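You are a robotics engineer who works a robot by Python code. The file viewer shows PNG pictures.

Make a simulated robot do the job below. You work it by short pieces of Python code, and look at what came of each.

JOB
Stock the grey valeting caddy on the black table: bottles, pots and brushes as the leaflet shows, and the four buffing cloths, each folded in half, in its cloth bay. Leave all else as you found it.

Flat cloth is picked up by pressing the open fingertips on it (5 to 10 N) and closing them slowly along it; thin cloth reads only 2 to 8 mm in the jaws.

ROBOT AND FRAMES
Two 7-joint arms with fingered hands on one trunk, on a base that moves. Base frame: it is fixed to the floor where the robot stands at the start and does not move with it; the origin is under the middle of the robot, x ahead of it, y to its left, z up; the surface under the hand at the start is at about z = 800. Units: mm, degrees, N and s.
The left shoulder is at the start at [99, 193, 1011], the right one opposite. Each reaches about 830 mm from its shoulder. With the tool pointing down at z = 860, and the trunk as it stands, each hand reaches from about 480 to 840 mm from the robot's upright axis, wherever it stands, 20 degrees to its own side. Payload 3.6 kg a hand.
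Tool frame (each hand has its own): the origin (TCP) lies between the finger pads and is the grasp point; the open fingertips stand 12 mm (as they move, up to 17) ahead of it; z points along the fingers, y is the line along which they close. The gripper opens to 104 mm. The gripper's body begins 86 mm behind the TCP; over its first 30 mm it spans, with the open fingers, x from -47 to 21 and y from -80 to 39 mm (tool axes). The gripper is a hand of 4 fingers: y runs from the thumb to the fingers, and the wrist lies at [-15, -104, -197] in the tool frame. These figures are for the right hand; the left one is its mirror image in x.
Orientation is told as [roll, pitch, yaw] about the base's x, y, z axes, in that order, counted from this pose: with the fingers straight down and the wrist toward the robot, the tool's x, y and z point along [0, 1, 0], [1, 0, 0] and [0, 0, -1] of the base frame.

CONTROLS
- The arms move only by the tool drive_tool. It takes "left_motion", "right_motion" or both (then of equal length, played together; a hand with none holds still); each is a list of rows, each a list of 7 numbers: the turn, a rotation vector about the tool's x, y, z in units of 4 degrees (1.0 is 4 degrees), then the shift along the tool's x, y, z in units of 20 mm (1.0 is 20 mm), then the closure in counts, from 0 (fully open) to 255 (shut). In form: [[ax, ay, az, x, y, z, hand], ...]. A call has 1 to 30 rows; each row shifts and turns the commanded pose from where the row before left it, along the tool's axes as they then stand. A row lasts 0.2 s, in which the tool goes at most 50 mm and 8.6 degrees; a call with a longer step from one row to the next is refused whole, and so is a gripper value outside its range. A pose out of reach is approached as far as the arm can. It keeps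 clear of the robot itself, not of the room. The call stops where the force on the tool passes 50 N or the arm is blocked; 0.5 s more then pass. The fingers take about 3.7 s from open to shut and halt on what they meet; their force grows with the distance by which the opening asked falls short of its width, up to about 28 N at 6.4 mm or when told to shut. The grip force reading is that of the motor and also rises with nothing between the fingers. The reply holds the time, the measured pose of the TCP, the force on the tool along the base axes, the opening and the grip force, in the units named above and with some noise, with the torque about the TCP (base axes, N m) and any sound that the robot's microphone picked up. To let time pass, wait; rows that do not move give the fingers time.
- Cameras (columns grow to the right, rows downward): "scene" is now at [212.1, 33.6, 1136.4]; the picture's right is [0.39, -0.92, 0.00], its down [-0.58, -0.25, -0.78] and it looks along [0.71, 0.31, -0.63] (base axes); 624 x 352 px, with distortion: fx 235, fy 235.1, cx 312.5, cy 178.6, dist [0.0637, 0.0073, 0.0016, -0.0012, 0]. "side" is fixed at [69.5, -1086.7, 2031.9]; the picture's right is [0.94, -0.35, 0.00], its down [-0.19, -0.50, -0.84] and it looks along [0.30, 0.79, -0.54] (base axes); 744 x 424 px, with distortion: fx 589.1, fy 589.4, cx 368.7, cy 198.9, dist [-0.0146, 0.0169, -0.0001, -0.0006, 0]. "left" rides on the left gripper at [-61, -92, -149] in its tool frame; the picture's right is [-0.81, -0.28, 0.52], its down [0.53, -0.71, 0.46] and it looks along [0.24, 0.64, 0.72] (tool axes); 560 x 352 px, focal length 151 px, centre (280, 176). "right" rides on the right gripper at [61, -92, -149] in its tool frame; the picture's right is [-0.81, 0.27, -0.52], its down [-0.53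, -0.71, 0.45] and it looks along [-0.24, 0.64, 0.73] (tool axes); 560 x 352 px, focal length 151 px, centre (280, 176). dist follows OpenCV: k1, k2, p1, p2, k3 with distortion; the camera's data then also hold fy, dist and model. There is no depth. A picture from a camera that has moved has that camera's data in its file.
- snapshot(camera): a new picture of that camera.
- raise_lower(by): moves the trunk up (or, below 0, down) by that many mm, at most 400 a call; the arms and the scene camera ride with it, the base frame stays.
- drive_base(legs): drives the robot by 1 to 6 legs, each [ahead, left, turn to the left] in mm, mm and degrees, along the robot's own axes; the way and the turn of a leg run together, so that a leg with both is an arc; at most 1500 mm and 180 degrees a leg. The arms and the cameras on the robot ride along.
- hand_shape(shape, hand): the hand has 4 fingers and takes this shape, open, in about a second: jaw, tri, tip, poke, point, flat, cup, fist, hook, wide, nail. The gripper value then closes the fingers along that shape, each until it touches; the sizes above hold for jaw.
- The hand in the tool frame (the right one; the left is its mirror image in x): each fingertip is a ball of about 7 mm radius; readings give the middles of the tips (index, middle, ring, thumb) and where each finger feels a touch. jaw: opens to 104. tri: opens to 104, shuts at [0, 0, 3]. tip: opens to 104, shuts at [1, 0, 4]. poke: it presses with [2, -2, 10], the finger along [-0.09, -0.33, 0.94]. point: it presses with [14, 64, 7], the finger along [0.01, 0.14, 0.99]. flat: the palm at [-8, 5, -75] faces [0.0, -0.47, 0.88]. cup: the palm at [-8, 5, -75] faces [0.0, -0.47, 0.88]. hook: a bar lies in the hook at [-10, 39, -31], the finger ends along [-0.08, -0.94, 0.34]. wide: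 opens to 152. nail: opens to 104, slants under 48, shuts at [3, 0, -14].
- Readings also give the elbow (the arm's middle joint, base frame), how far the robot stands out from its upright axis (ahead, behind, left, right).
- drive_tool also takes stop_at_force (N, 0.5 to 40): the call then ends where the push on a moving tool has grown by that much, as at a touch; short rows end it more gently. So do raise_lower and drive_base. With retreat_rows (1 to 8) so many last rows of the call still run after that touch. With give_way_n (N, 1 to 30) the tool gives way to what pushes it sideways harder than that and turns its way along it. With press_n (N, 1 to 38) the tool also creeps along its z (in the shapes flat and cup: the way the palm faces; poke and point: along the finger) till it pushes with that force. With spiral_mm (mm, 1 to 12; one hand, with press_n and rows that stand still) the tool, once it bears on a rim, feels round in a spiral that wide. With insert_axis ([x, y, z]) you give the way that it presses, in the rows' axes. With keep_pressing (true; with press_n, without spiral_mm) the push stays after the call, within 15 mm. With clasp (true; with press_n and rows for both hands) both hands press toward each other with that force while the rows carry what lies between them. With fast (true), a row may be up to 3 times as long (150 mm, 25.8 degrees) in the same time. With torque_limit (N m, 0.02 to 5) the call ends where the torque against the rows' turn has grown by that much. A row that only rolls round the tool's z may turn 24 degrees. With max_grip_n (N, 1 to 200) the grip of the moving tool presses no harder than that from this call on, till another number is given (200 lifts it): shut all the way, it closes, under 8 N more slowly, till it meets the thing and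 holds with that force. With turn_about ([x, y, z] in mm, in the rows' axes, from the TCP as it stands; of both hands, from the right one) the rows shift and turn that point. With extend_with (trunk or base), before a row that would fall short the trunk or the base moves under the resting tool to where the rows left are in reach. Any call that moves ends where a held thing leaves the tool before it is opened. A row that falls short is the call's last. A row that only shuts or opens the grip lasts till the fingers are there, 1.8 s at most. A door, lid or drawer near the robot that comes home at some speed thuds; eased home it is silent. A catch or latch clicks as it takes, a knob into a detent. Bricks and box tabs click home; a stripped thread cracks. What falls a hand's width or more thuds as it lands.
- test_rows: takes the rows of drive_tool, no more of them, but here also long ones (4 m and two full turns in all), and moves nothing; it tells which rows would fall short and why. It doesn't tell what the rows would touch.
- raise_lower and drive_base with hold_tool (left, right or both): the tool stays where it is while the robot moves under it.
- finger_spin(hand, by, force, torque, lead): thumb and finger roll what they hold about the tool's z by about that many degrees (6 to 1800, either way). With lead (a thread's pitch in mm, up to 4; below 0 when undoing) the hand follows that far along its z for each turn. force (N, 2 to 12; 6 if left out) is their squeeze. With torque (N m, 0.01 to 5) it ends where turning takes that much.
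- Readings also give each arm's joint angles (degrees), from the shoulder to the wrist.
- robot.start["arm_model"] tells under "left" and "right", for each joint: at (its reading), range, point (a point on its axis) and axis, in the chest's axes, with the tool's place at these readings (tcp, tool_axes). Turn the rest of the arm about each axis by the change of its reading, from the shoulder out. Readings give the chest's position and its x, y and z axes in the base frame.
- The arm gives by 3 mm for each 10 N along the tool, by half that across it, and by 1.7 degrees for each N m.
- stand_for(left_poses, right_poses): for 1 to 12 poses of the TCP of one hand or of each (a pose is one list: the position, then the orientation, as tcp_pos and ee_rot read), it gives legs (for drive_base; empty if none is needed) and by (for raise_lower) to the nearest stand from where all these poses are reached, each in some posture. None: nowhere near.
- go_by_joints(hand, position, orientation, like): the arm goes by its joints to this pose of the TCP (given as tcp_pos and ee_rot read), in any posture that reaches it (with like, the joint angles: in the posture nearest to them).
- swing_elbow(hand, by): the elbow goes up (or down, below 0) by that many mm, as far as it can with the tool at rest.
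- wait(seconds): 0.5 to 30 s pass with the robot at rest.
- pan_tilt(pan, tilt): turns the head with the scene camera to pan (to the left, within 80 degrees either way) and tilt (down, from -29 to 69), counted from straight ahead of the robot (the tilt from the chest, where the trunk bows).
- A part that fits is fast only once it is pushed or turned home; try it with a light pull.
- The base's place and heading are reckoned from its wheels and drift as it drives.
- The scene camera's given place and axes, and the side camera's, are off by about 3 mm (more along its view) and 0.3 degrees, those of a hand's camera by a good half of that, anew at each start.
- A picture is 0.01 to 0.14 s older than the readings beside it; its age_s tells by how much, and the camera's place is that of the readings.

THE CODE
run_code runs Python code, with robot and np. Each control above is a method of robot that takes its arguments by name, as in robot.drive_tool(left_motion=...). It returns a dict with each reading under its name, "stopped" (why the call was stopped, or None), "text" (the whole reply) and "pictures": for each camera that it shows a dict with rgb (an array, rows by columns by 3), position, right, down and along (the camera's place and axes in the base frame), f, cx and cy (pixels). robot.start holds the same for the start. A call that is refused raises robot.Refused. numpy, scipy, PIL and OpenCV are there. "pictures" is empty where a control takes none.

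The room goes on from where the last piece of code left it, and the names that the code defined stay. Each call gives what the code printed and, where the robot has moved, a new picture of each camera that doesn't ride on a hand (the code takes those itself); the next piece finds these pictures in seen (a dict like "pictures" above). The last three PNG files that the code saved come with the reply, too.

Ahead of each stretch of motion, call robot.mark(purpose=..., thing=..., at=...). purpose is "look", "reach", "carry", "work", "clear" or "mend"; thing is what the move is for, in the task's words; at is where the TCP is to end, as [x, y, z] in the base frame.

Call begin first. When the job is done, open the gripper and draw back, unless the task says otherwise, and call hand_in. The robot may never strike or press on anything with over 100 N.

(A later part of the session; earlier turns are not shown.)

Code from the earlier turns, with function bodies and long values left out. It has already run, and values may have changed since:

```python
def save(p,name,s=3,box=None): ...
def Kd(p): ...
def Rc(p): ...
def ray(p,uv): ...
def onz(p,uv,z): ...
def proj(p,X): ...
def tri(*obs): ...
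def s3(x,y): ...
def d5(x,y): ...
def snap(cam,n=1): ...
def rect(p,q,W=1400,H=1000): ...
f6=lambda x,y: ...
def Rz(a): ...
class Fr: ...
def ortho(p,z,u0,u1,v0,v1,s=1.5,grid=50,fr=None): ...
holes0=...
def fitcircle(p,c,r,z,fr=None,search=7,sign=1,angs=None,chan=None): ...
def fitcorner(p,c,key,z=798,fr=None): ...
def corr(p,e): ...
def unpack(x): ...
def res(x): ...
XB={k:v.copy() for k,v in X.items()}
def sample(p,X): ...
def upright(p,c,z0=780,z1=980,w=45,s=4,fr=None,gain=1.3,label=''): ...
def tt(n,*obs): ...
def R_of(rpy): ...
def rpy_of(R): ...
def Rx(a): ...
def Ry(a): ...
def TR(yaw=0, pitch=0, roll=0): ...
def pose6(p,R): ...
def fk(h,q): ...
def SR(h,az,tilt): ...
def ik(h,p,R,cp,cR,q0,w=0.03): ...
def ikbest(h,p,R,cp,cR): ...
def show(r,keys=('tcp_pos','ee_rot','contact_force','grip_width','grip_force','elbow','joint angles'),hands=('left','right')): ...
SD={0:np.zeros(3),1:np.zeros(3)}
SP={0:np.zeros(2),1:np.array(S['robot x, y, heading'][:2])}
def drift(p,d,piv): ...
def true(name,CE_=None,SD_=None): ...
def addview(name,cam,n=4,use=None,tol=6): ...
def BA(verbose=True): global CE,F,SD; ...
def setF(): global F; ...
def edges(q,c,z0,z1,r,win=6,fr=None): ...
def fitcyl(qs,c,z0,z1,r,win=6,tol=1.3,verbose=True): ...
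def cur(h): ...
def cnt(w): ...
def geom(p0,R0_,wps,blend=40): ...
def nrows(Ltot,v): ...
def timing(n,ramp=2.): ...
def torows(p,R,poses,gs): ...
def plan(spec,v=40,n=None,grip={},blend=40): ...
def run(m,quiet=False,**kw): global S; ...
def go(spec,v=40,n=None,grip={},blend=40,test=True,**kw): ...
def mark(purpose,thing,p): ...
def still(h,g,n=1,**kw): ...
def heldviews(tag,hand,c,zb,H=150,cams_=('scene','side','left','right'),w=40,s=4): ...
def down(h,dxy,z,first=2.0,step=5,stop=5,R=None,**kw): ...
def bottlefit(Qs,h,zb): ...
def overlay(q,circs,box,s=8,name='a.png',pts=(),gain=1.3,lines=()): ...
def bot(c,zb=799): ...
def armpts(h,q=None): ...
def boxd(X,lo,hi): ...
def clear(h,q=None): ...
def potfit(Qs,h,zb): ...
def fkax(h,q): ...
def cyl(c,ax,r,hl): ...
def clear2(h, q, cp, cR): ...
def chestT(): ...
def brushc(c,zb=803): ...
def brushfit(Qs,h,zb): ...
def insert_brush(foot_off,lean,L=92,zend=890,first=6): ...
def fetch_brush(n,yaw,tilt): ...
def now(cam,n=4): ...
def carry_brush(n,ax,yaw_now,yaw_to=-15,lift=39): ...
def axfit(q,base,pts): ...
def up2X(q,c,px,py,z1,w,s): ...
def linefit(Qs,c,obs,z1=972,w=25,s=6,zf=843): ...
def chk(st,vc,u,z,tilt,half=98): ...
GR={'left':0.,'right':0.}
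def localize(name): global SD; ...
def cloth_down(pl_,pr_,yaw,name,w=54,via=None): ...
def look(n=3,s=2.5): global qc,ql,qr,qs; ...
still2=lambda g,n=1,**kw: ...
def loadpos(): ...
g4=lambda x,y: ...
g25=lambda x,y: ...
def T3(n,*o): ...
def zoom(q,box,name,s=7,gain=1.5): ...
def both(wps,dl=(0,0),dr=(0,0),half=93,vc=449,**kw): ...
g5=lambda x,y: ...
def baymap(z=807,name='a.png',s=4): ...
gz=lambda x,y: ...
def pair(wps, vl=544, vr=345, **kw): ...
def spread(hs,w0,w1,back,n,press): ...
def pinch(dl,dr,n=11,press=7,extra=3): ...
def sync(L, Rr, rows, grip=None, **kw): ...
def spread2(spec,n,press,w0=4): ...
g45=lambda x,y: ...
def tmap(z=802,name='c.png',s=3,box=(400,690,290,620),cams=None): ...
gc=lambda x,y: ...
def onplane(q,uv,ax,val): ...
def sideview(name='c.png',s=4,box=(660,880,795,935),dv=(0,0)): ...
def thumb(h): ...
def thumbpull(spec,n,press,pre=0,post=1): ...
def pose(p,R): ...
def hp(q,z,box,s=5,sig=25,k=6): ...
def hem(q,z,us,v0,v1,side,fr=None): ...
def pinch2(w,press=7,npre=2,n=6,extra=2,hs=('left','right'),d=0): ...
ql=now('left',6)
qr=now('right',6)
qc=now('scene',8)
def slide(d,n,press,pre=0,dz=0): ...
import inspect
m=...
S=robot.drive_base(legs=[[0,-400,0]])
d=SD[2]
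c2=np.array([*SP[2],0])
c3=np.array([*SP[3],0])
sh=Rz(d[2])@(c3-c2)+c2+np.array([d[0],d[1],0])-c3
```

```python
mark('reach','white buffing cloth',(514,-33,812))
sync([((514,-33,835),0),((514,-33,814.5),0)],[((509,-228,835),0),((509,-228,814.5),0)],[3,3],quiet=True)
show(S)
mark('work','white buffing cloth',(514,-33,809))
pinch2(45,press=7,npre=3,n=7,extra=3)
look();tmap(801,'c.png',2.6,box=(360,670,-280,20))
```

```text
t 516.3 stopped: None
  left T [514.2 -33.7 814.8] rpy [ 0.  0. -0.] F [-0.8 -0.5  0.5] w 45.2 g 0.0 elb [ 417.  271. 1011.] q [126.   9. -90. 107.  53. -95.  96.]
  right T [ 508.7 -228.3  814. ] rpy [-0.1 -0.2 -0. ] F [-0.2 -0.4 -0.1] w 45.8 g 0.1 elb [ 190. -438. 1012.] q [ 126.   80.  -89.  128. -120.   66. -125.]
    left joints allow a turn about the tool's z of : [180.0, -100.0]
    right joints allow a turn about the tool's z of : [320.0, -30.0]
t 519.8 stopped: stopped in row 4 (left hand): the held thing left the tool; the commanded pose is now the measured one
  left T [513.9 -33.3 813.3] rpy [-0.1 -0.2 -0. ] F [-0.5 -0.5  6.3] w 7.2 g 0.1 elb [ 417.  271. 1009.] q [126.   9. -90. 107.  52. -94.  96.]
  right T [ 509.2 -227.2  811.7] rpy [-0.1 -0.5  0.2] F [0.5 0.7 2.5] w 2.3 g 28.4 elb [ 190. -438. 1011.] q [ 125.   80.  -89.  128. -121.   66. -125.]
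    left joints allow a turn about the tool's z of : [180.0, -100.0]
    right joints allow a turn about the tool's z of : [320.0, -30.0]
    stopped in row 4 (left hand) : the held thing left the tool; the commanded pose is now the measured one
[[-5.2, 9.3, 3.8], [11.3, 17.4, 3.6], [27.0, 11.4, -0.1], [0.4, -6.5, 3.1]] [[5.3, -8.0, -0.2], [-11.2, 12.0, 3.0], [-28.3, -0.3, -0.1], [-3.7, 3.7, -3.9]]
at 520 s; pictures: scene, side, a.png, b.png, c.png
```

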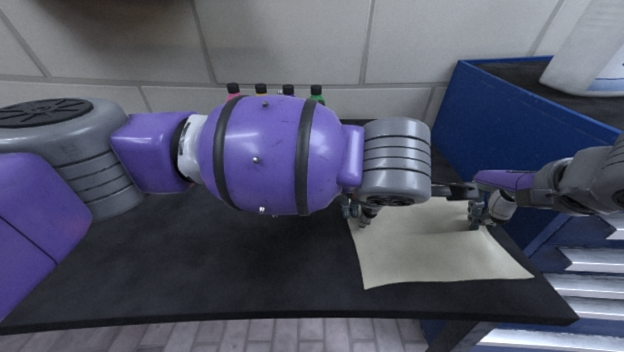

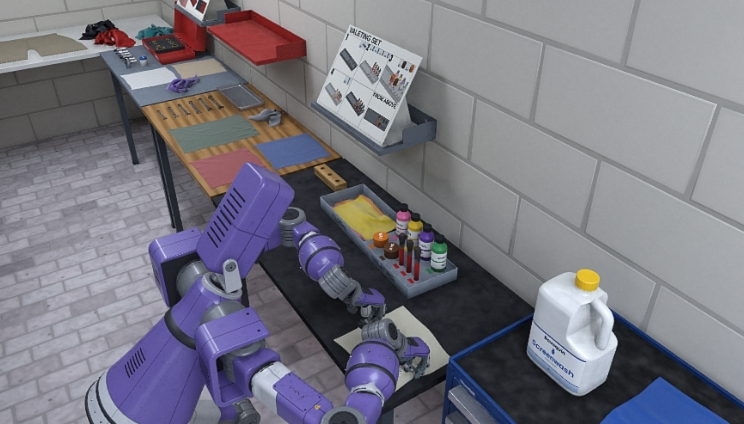

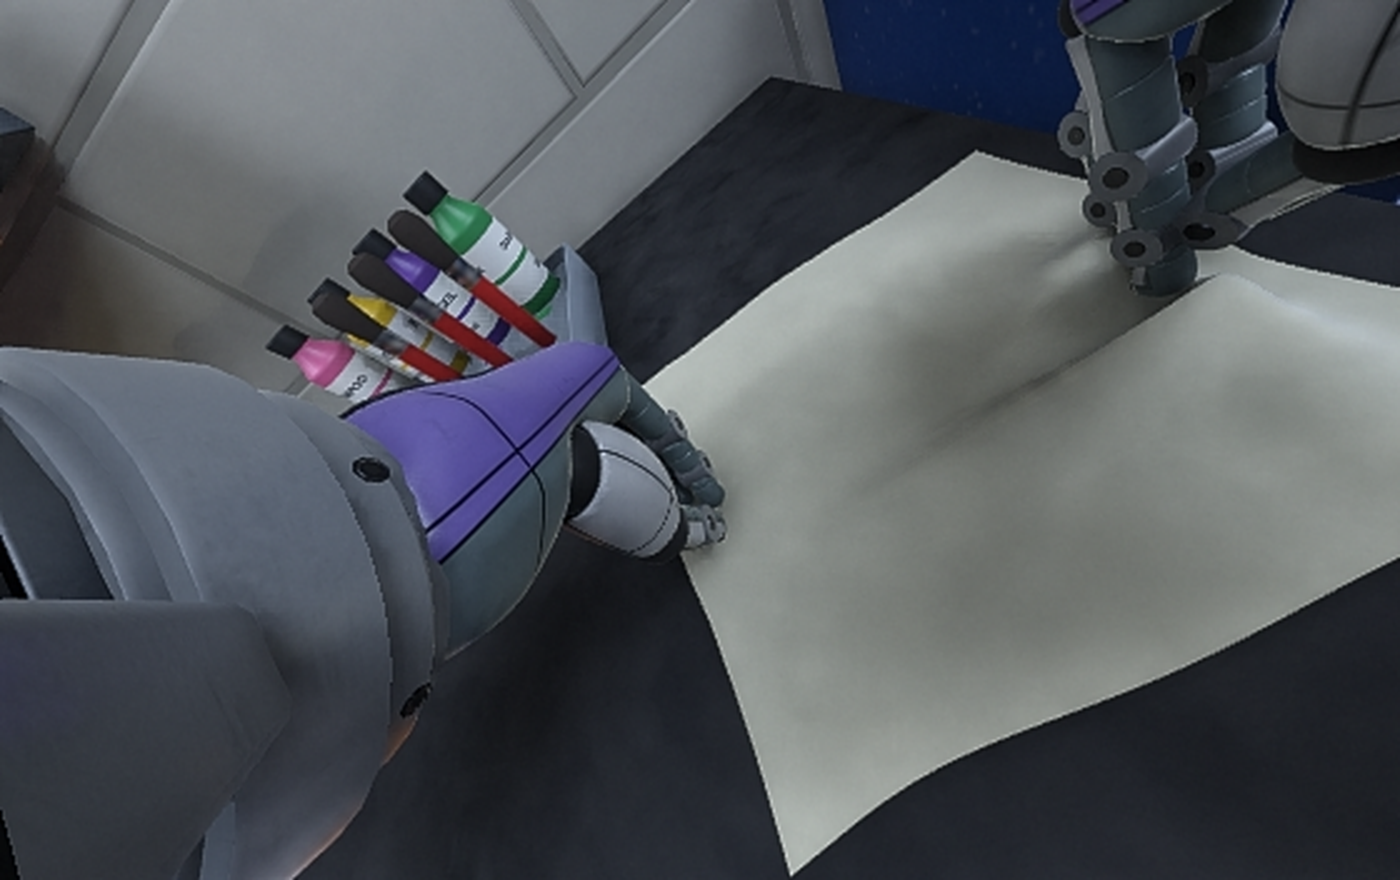

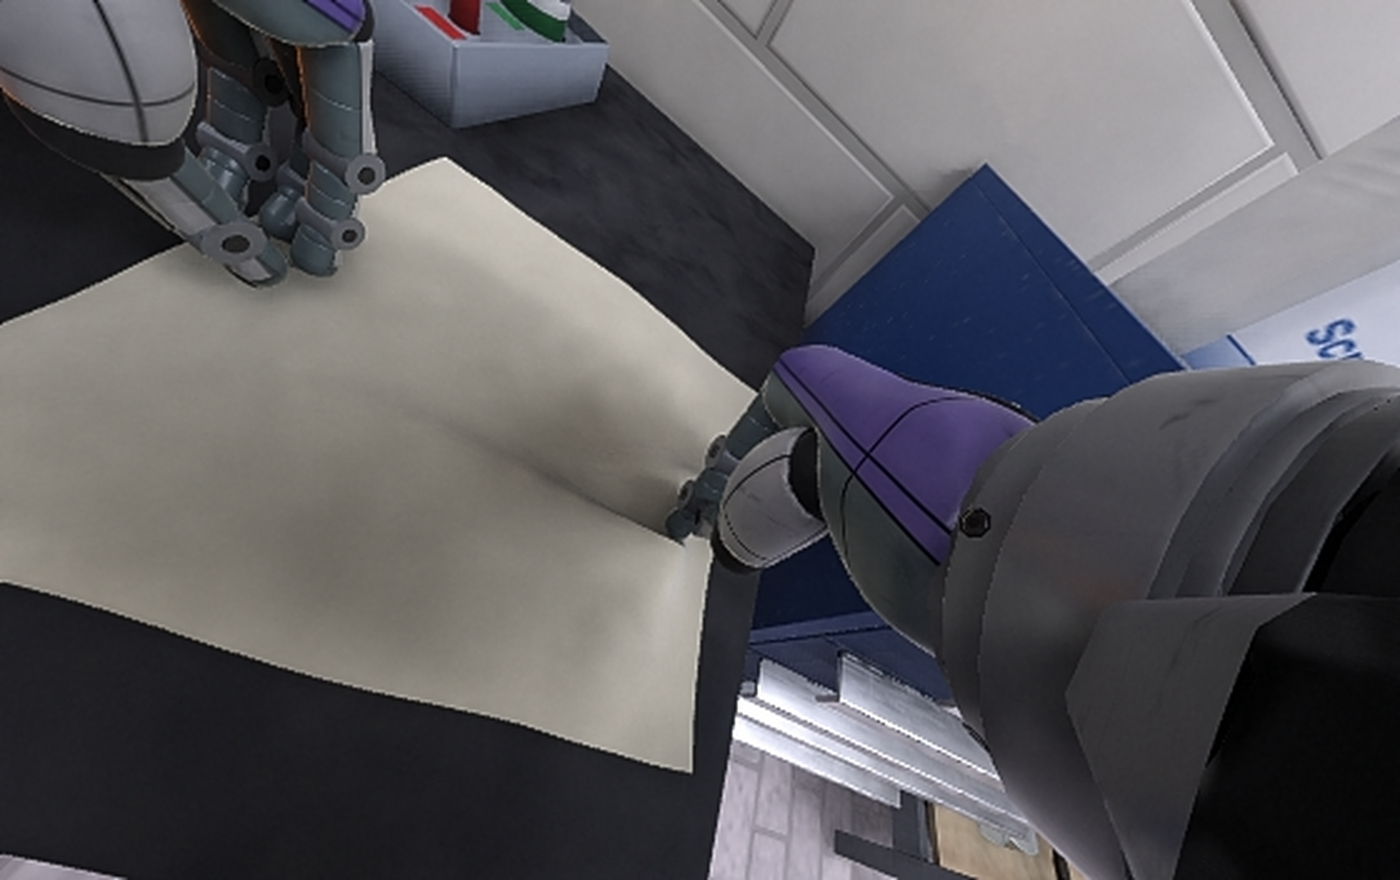

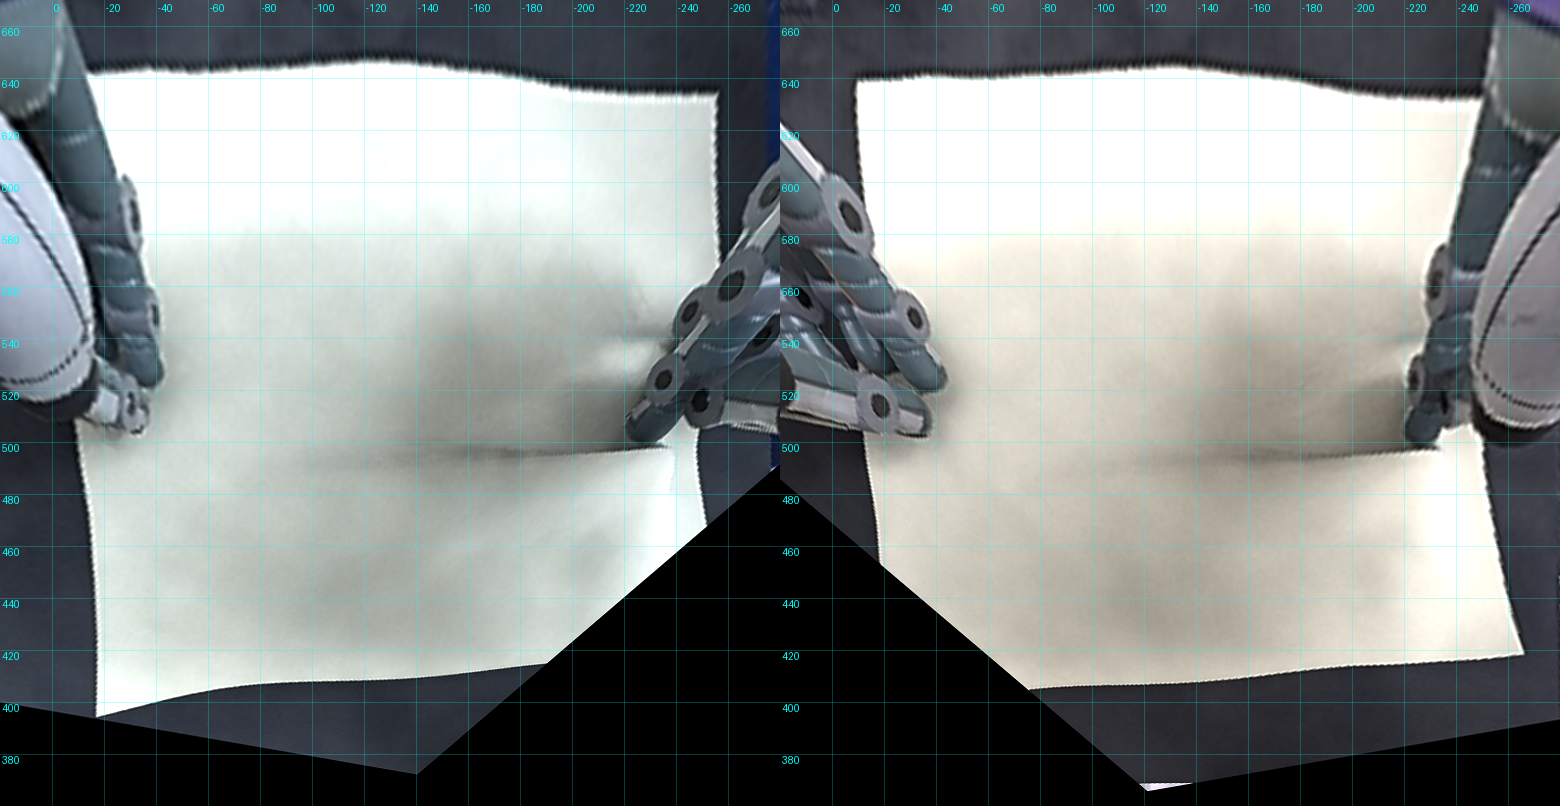

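```python
look(6)
zoom(ql,(410,50,540,140),'a.png',10,1.5);zoom(qr,(240,160,320,250),'b.png',10,1.5);zoom(qc,(430,170,550,290),'c.png',8,1.4)
print(S.get('left_touch'),S.get('right_touch'));print(S['text'])
```

```text
None None
time: 519.8
left_tcp_pos: [507.5, 68.9, 813.3]
left_ee_rot: [-0.1, -0.2, 11.3]
left_contact_force: [-0.4, -0.6, 6.3]
left_wrist_torque: [0.13, -0.18, 0.03]
left_grip_width: 7.2
left_grip_force: 0.1
left_shape: jaw
left_fingertips: [[-5.2, 9.3, 3.8], [11.3, 17.4, 3.6], [27.0, 11.4, -0.1], [0.4, -6.5, 3.1]]
left_joint angles: [126.2, 9.3, -89.9, 106.9, 52.1, -94.5, 95.8]
left_elbow: [353.0, 348.0, 1009.0]
right_tcp_pos: [541.0, -122.2, 811.7]
right_ee_rot: [-0.1, -0.5, 11.5]
right_contact_force: [0.3, 0.8, 2.5]
right_wrist_torque: [0.01, -0.1, 0.03]
right_grip_width: 2.3
right_grip_force: 28.4
right_shape: jaw
right_fingertips: [[5.3, -8.0, -0.2], [-11.2, 12.0, 3.0], [-28.3, -0.3, -0.1], [-3.7, 3.7, -3.9]]
right_joint angles: [124.7, 80.0, -88.7, 128.2, -121.0, 65.6, -124.9]
right_elbow: [270.0, -392.0, 1011.0]
left joints allow a turn about the tool's z of: [180.0, -100.0]
right joints allow a turn about the tool's z of: [320.0, -30.0]
trunk travel left (down, up): [-242.0, 294.0]
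robot x, y, heading: [-6.1, 54.4, 11.4]
stands out: [560.0, 290.0, 270.0, 560.0]
chest position: [73.6, 72.8, 1026.5]
chest axes: [[0.7808, 0.16, -0.604], [-0.201, 0.9796, -0.0002], [0.5916, 0.1216, 0.797]]
head pan, tilt: [0.1, 38.9]
stopped in row 4 (left hand): the held thing left the tool; the commanded pose is now the measured one
at 520 s; pictures: a.png, b.png, c.png
```

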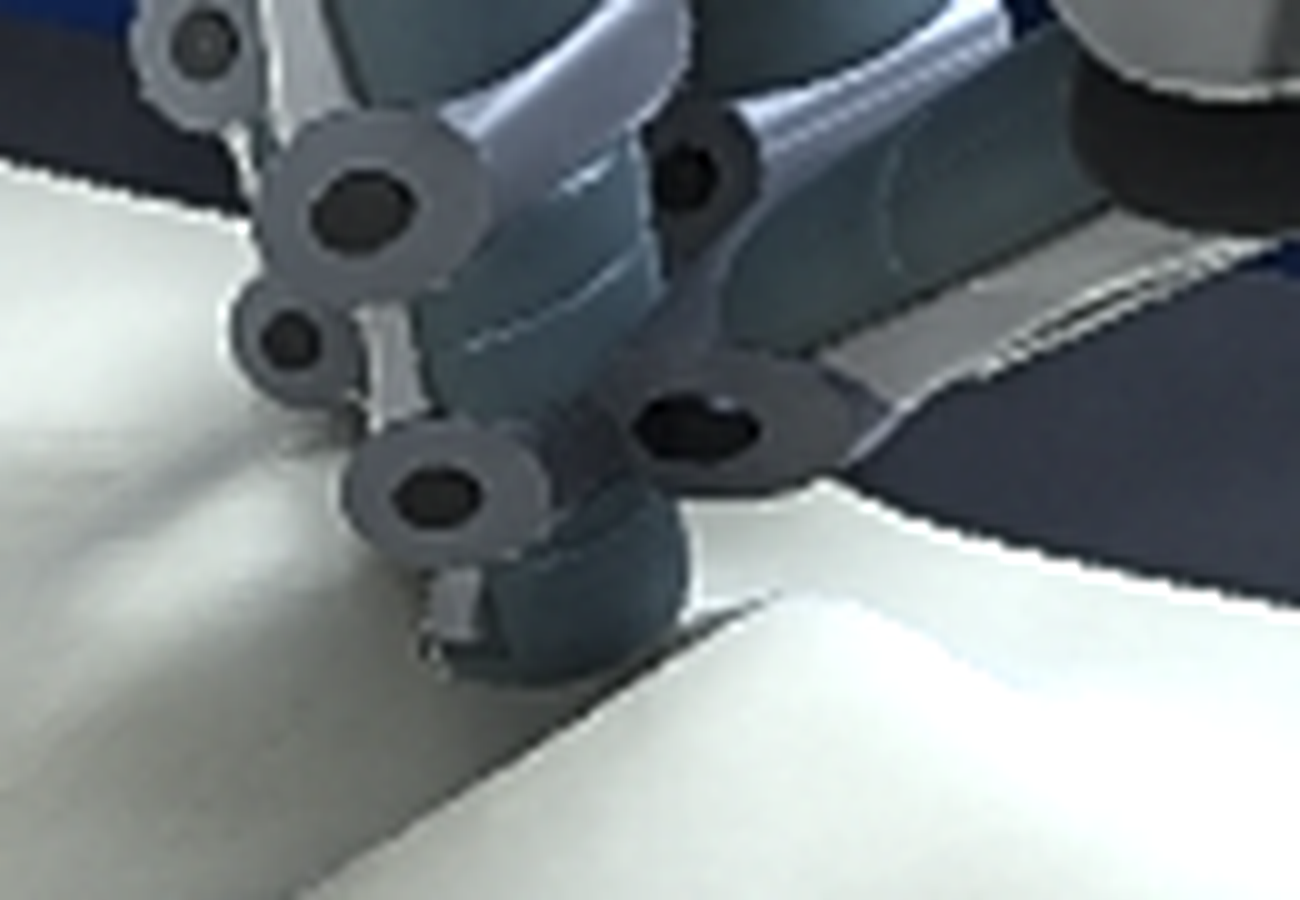

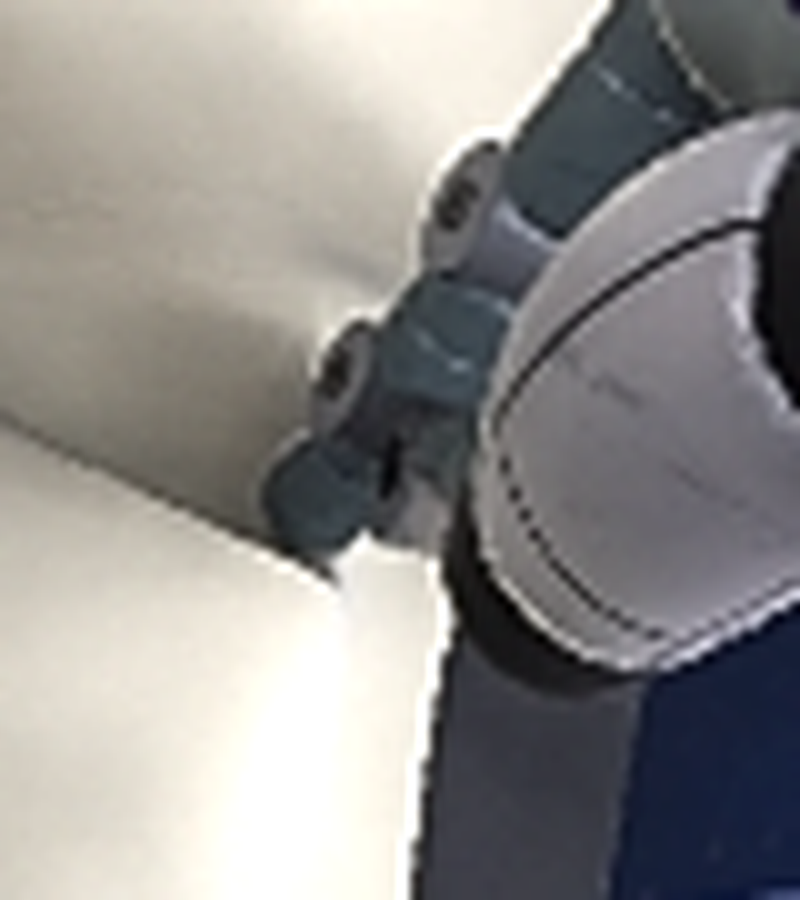

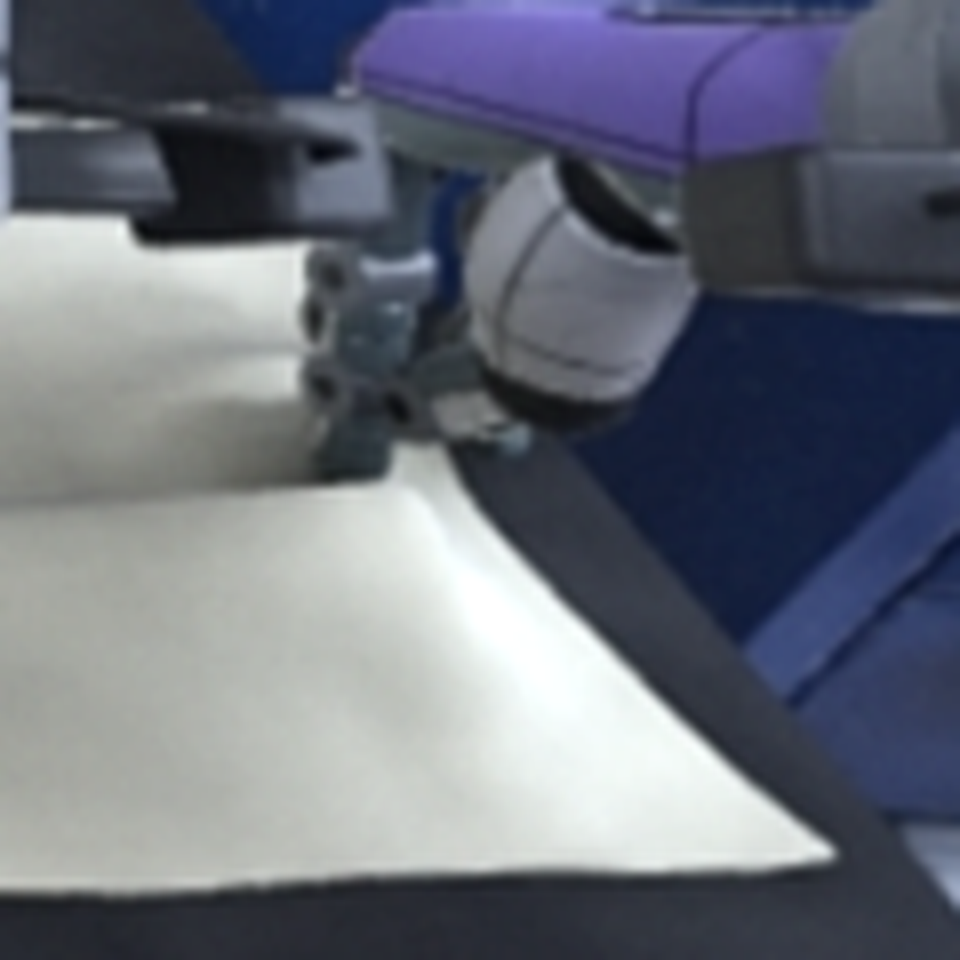

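```python
mark('mend','white buffing cloth',(514,-38,832))
sync([((514,-35,826),0),((516,-38,834),0)],[((509,-227,826),0),((510,-225,848),0)],[2,3],grip={'left':([0,1,5],[cnt(7),cnt(9),cnt(46)]),'right':255.})
look();tmap(801,'c.png',2.6,box=(360,670,-280,20))
```

```text
t 521.5 stopped: None
  left T [515.7 -38.8 831.6] rpy [ 0.  0. -0.] F [-0.8 -0.3  0.4] w 42.0 g 0.1 elb [ 417.  266. 1018.] q [128.   8. -88. 106.  54. -96.  94.]
  right T [ 509.7 -224.9  846.8] rpy [-0.1  0.1  0.1] F [-0.1 -0.4 -0.3] w 0.3 g 27.8 elb [ 196. -437. 1018.] q [ 128.   79.  -85.  128. -115.   71. -127.]
    left joints allow a turn about the tool's z of : [180.0, -90.0]
    right joints allow a turn about the tool's z of : [320.0, -30.0]
at 521 s; pictures: scene, side, a.png, b.png, c.png
```

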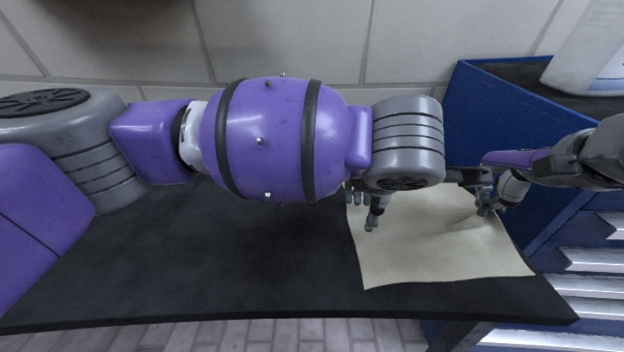

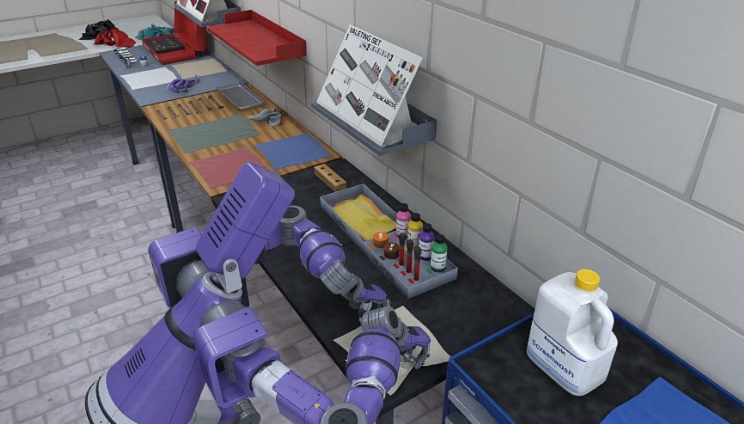

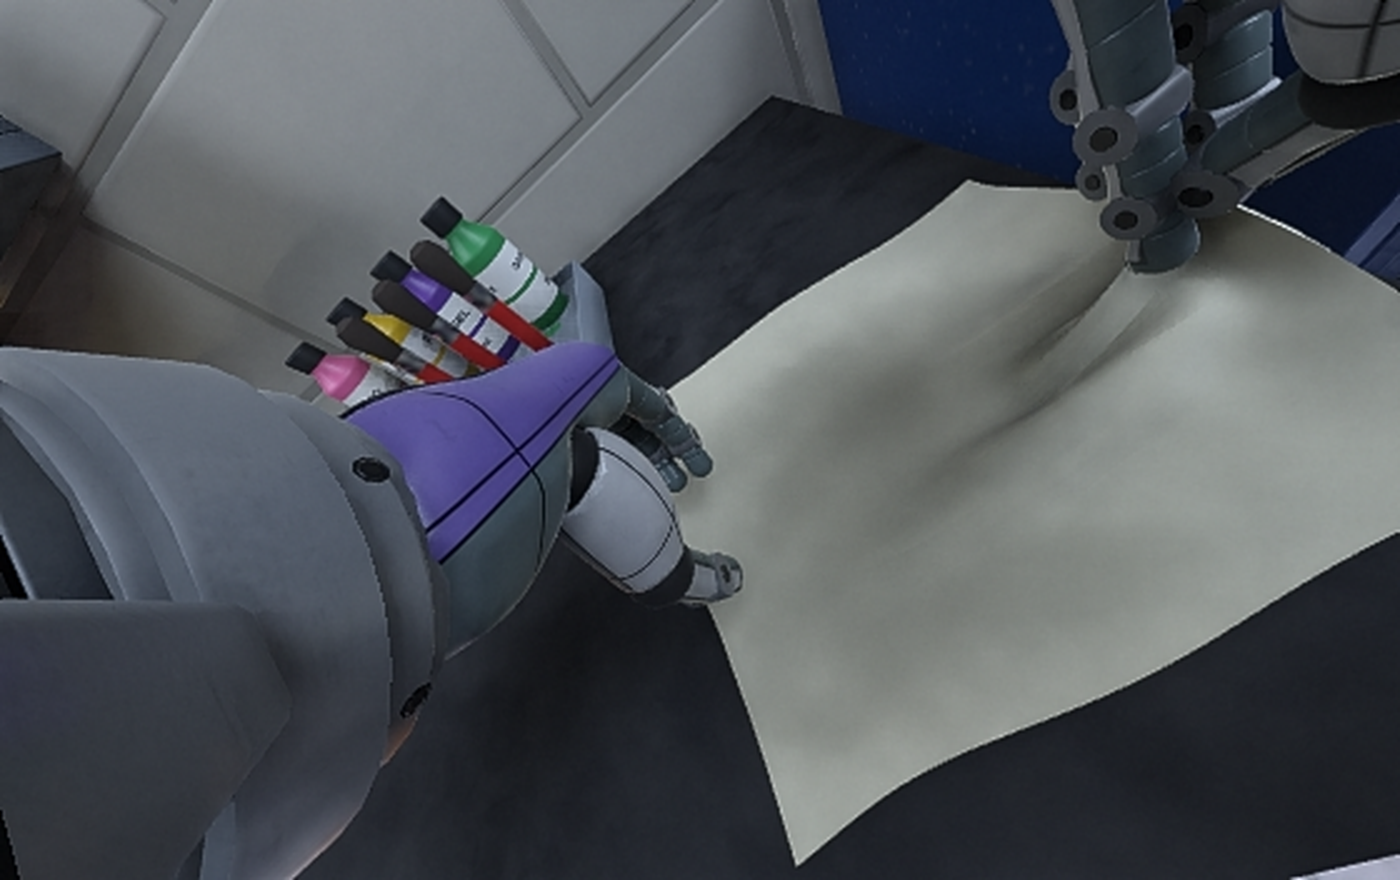

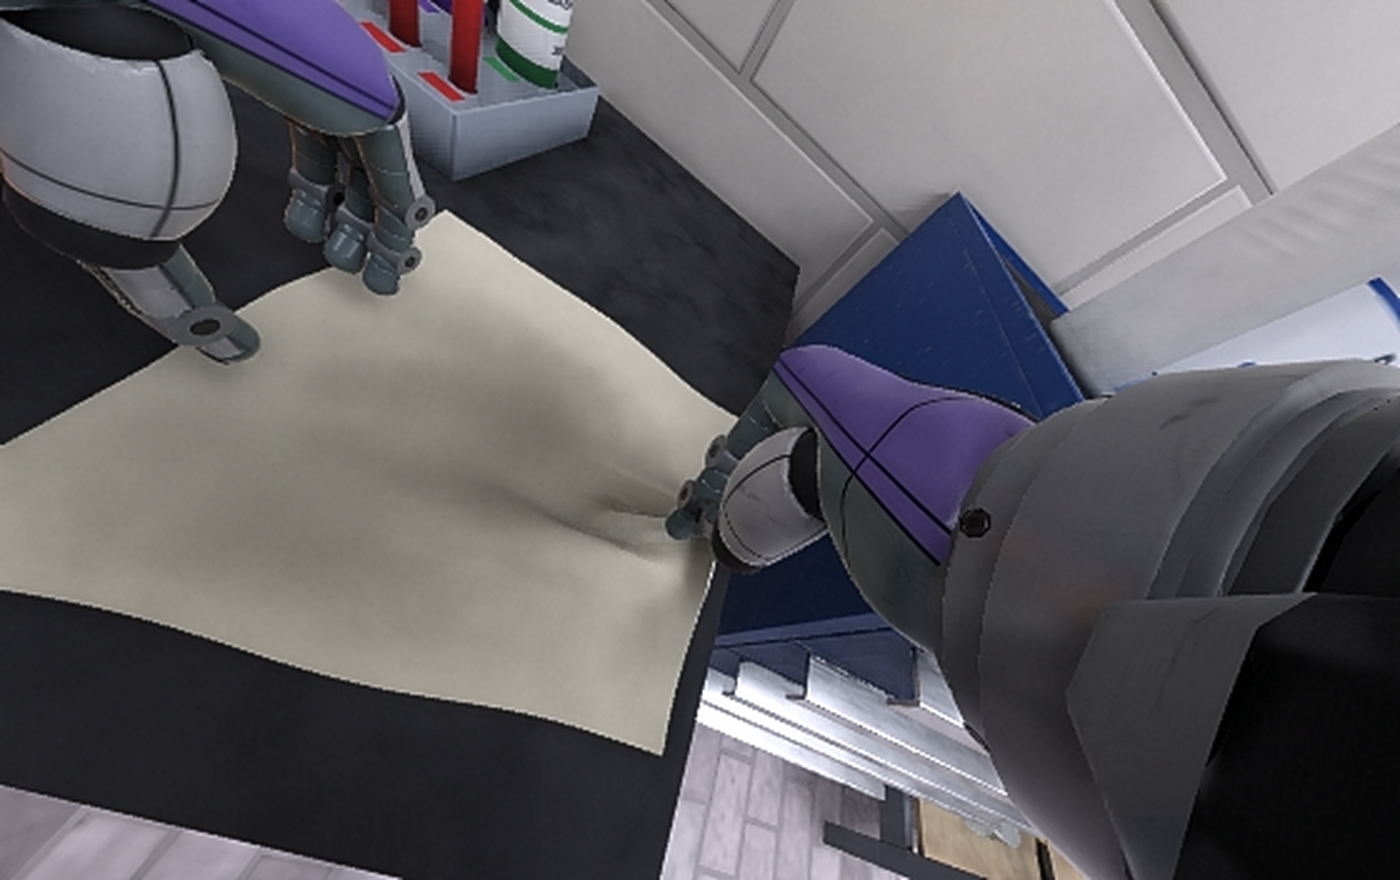

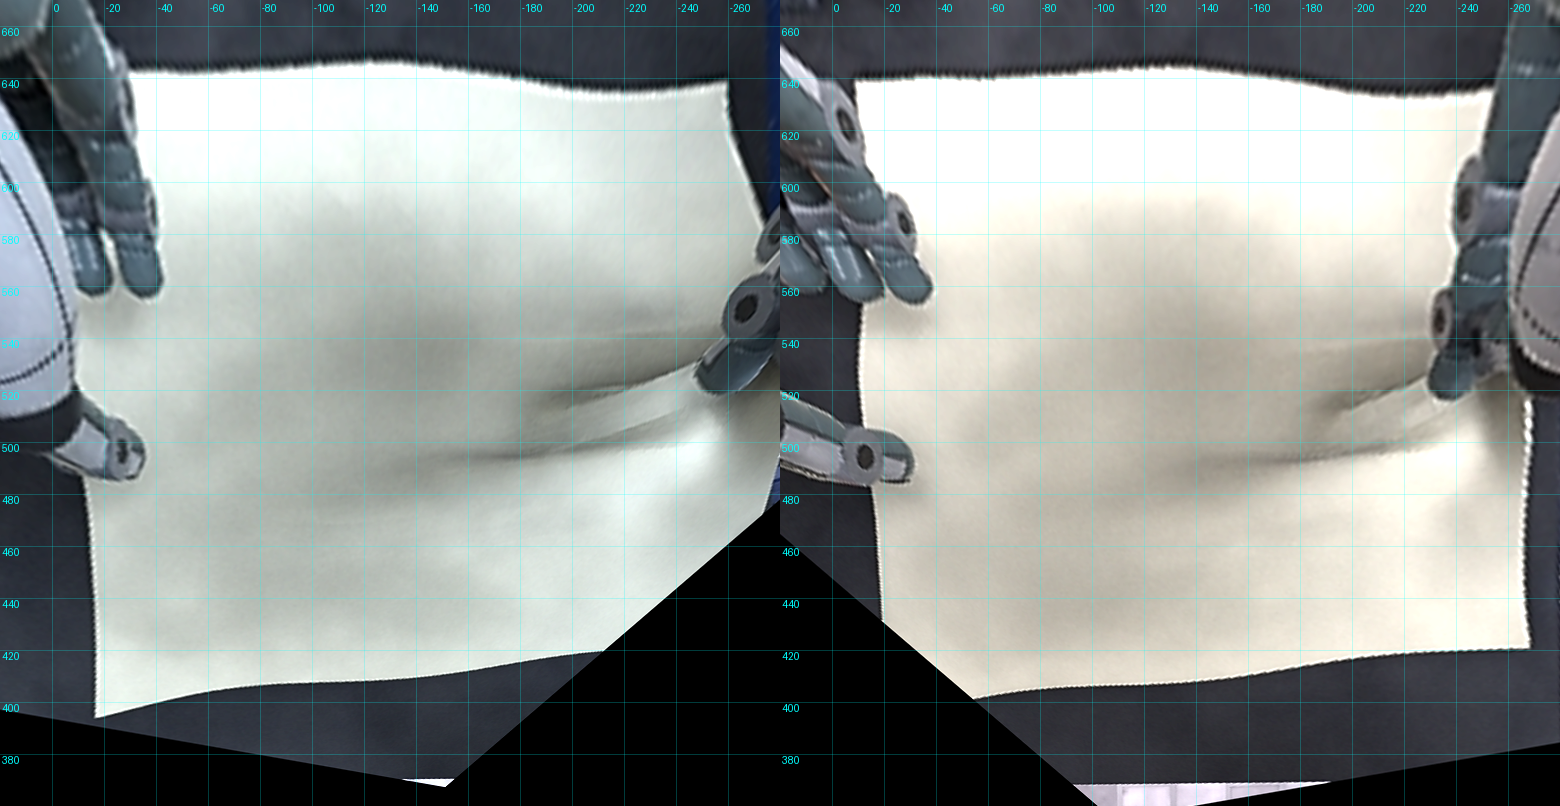

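```python
mark('mend','white buffing cloth',(518,-41,812))
go({'left':[((518,-41,814.5),TR(0,0),0)]},n=4,grip={'left':([0,.6,1],[cnt(50),cnt(52),cnt(52)])})
print(S['left_fingertips'])
pinch2(52,press=7,npre=3,n=7,extra=3,hs=('left',))
look();tmap(801,'c.png',2.6,box=(360,670,-280,20));zoom(qr,(50,50,190,150),'b.png',9,1.5)
```

```text
t 522.5 stopped: None
  left T [518.2 -40.6 814.6] rpy [ 0.  0. -0.] F [-0.6 -0.4  0.5] w 50.5 g 0.1 elb [ 418.  264. 1008.] q [126.   8. -89. 105.  52. -95.  95.]
    left joints allow a turn about the tool's z of : [170.0, -90.0]
[[-5.4, 32.9, 4.3], [11.5, 34.0, 4.2], [28.2, 34.1, -0.1], [0.0, -34.1, 3.0]]
t 527.0 stopped: stopped in row 12 (left hand): the held thing left the tool; the commanded pose is now the measured one
  left T [518.9 -41.3 814.1] rpy [-0.3 -0.5 -0. ] F [0.4 0.7 4.9] w 0.0 g 0.1 elb [ 418.  265. 1006.] q [126.   8. -89. 105.  51. -94.  95.]
    left_mean force : [-1.04, 0.13, 5.88]
    right_mean force : [-0.04, -0.38, -0.28]
    left joints allow a turn about the tool's z of : [180.0, -90.0]
    stopped in row 12 (left hand) : the held thing left the tool; the commanded pose is now the measured one
[[-5.9, 10.7, 5.0], [11.7, 6.0, 3.5], [28.2, 3.3, -0.3], [0.2, -1.3, 2.3]] [[5.3, -9.5, -0.7], [-11.9, 11.3, 4.1], [-28.3, -0.3, -0.1], [-3.9, 4.1, -4.1]]
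at 529 s; pictures: scene, side, a.png, c.png, b.png
```

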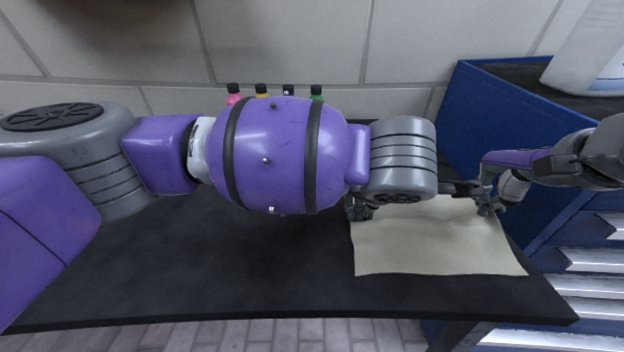

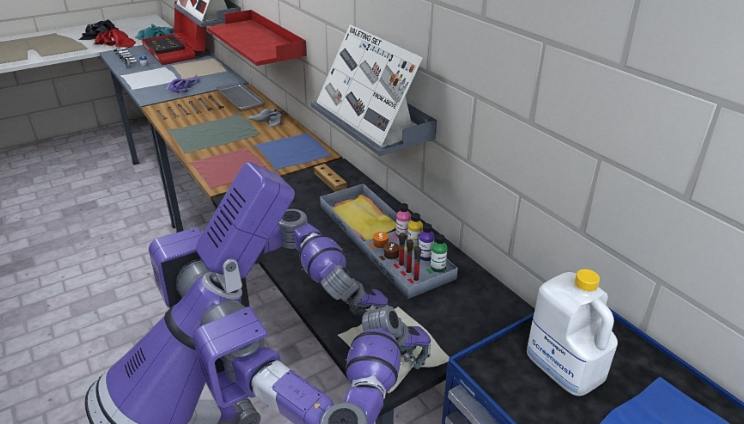

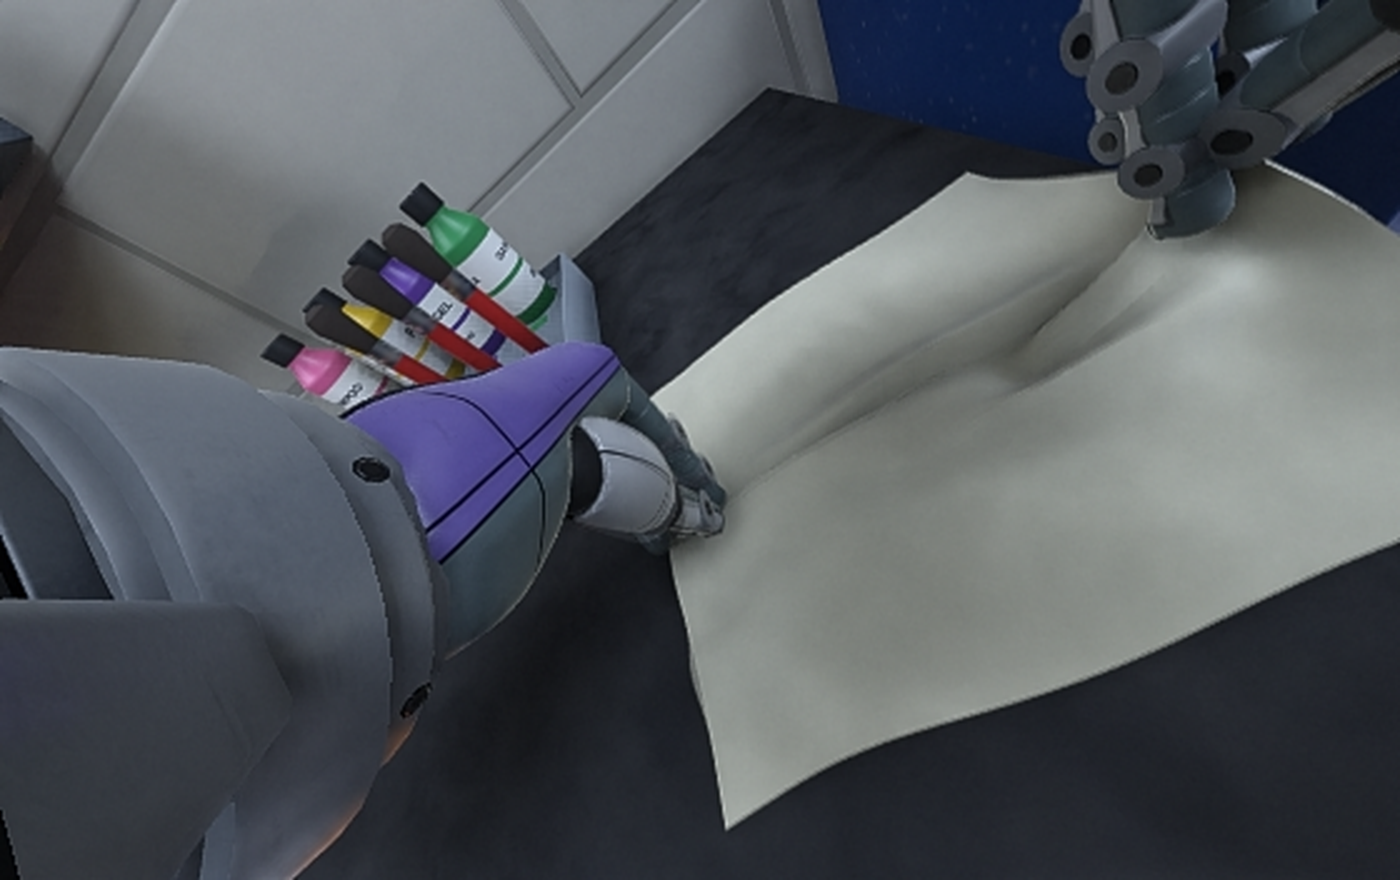

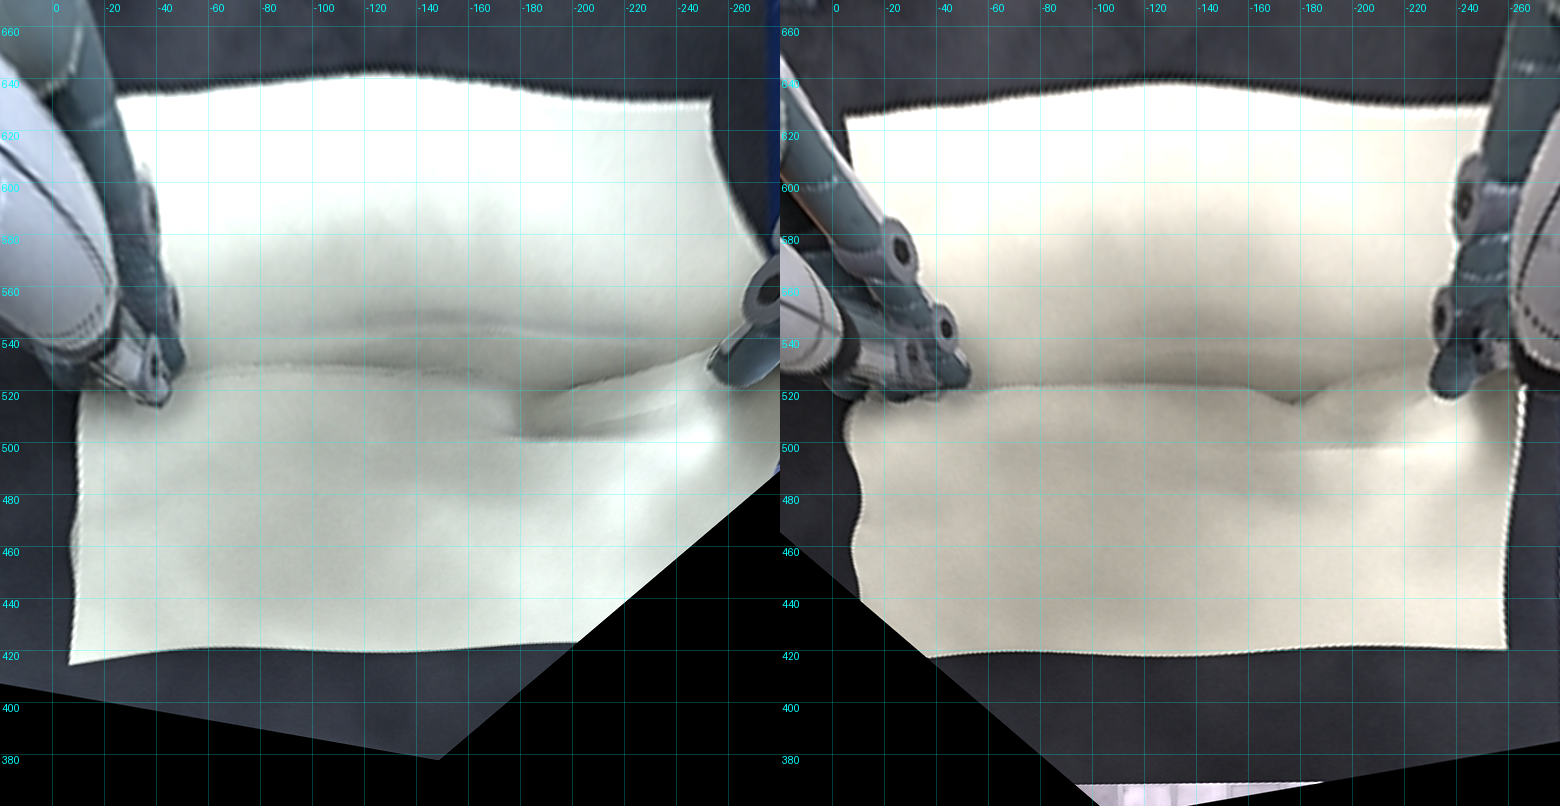

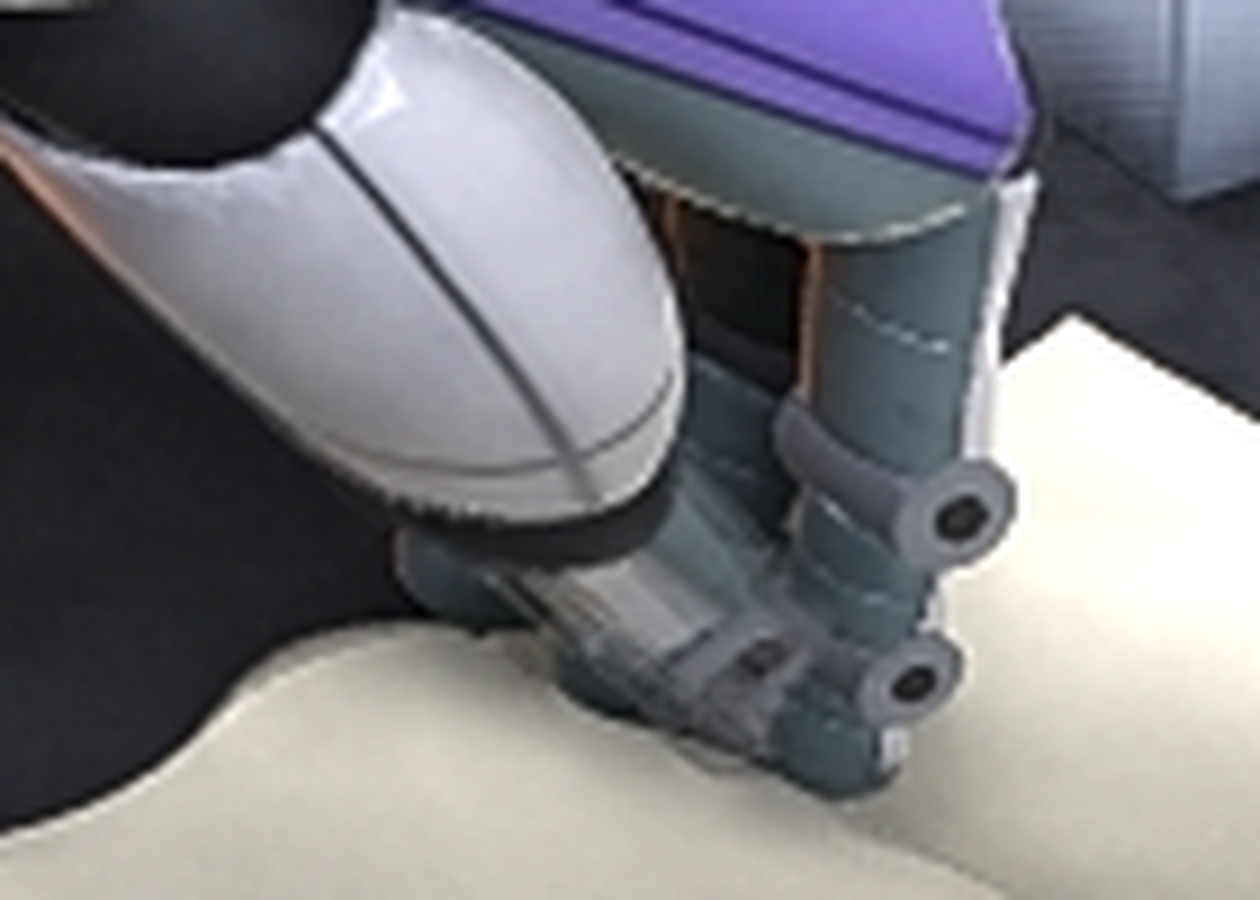

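```python
r=robot.snapshot(camera='right');print(r['text'][:900])
look(4);zoom(qr,(50,50,190,150),'b.png',9,1.5);zoom(ql,(230,160,330,250),'a.png',10,1.5);zoom(qc,(320,170,420,290),'c.png',8,1.4)
```

```text
taken
at 534 s; pictures: b.png, a.png, c.png
```

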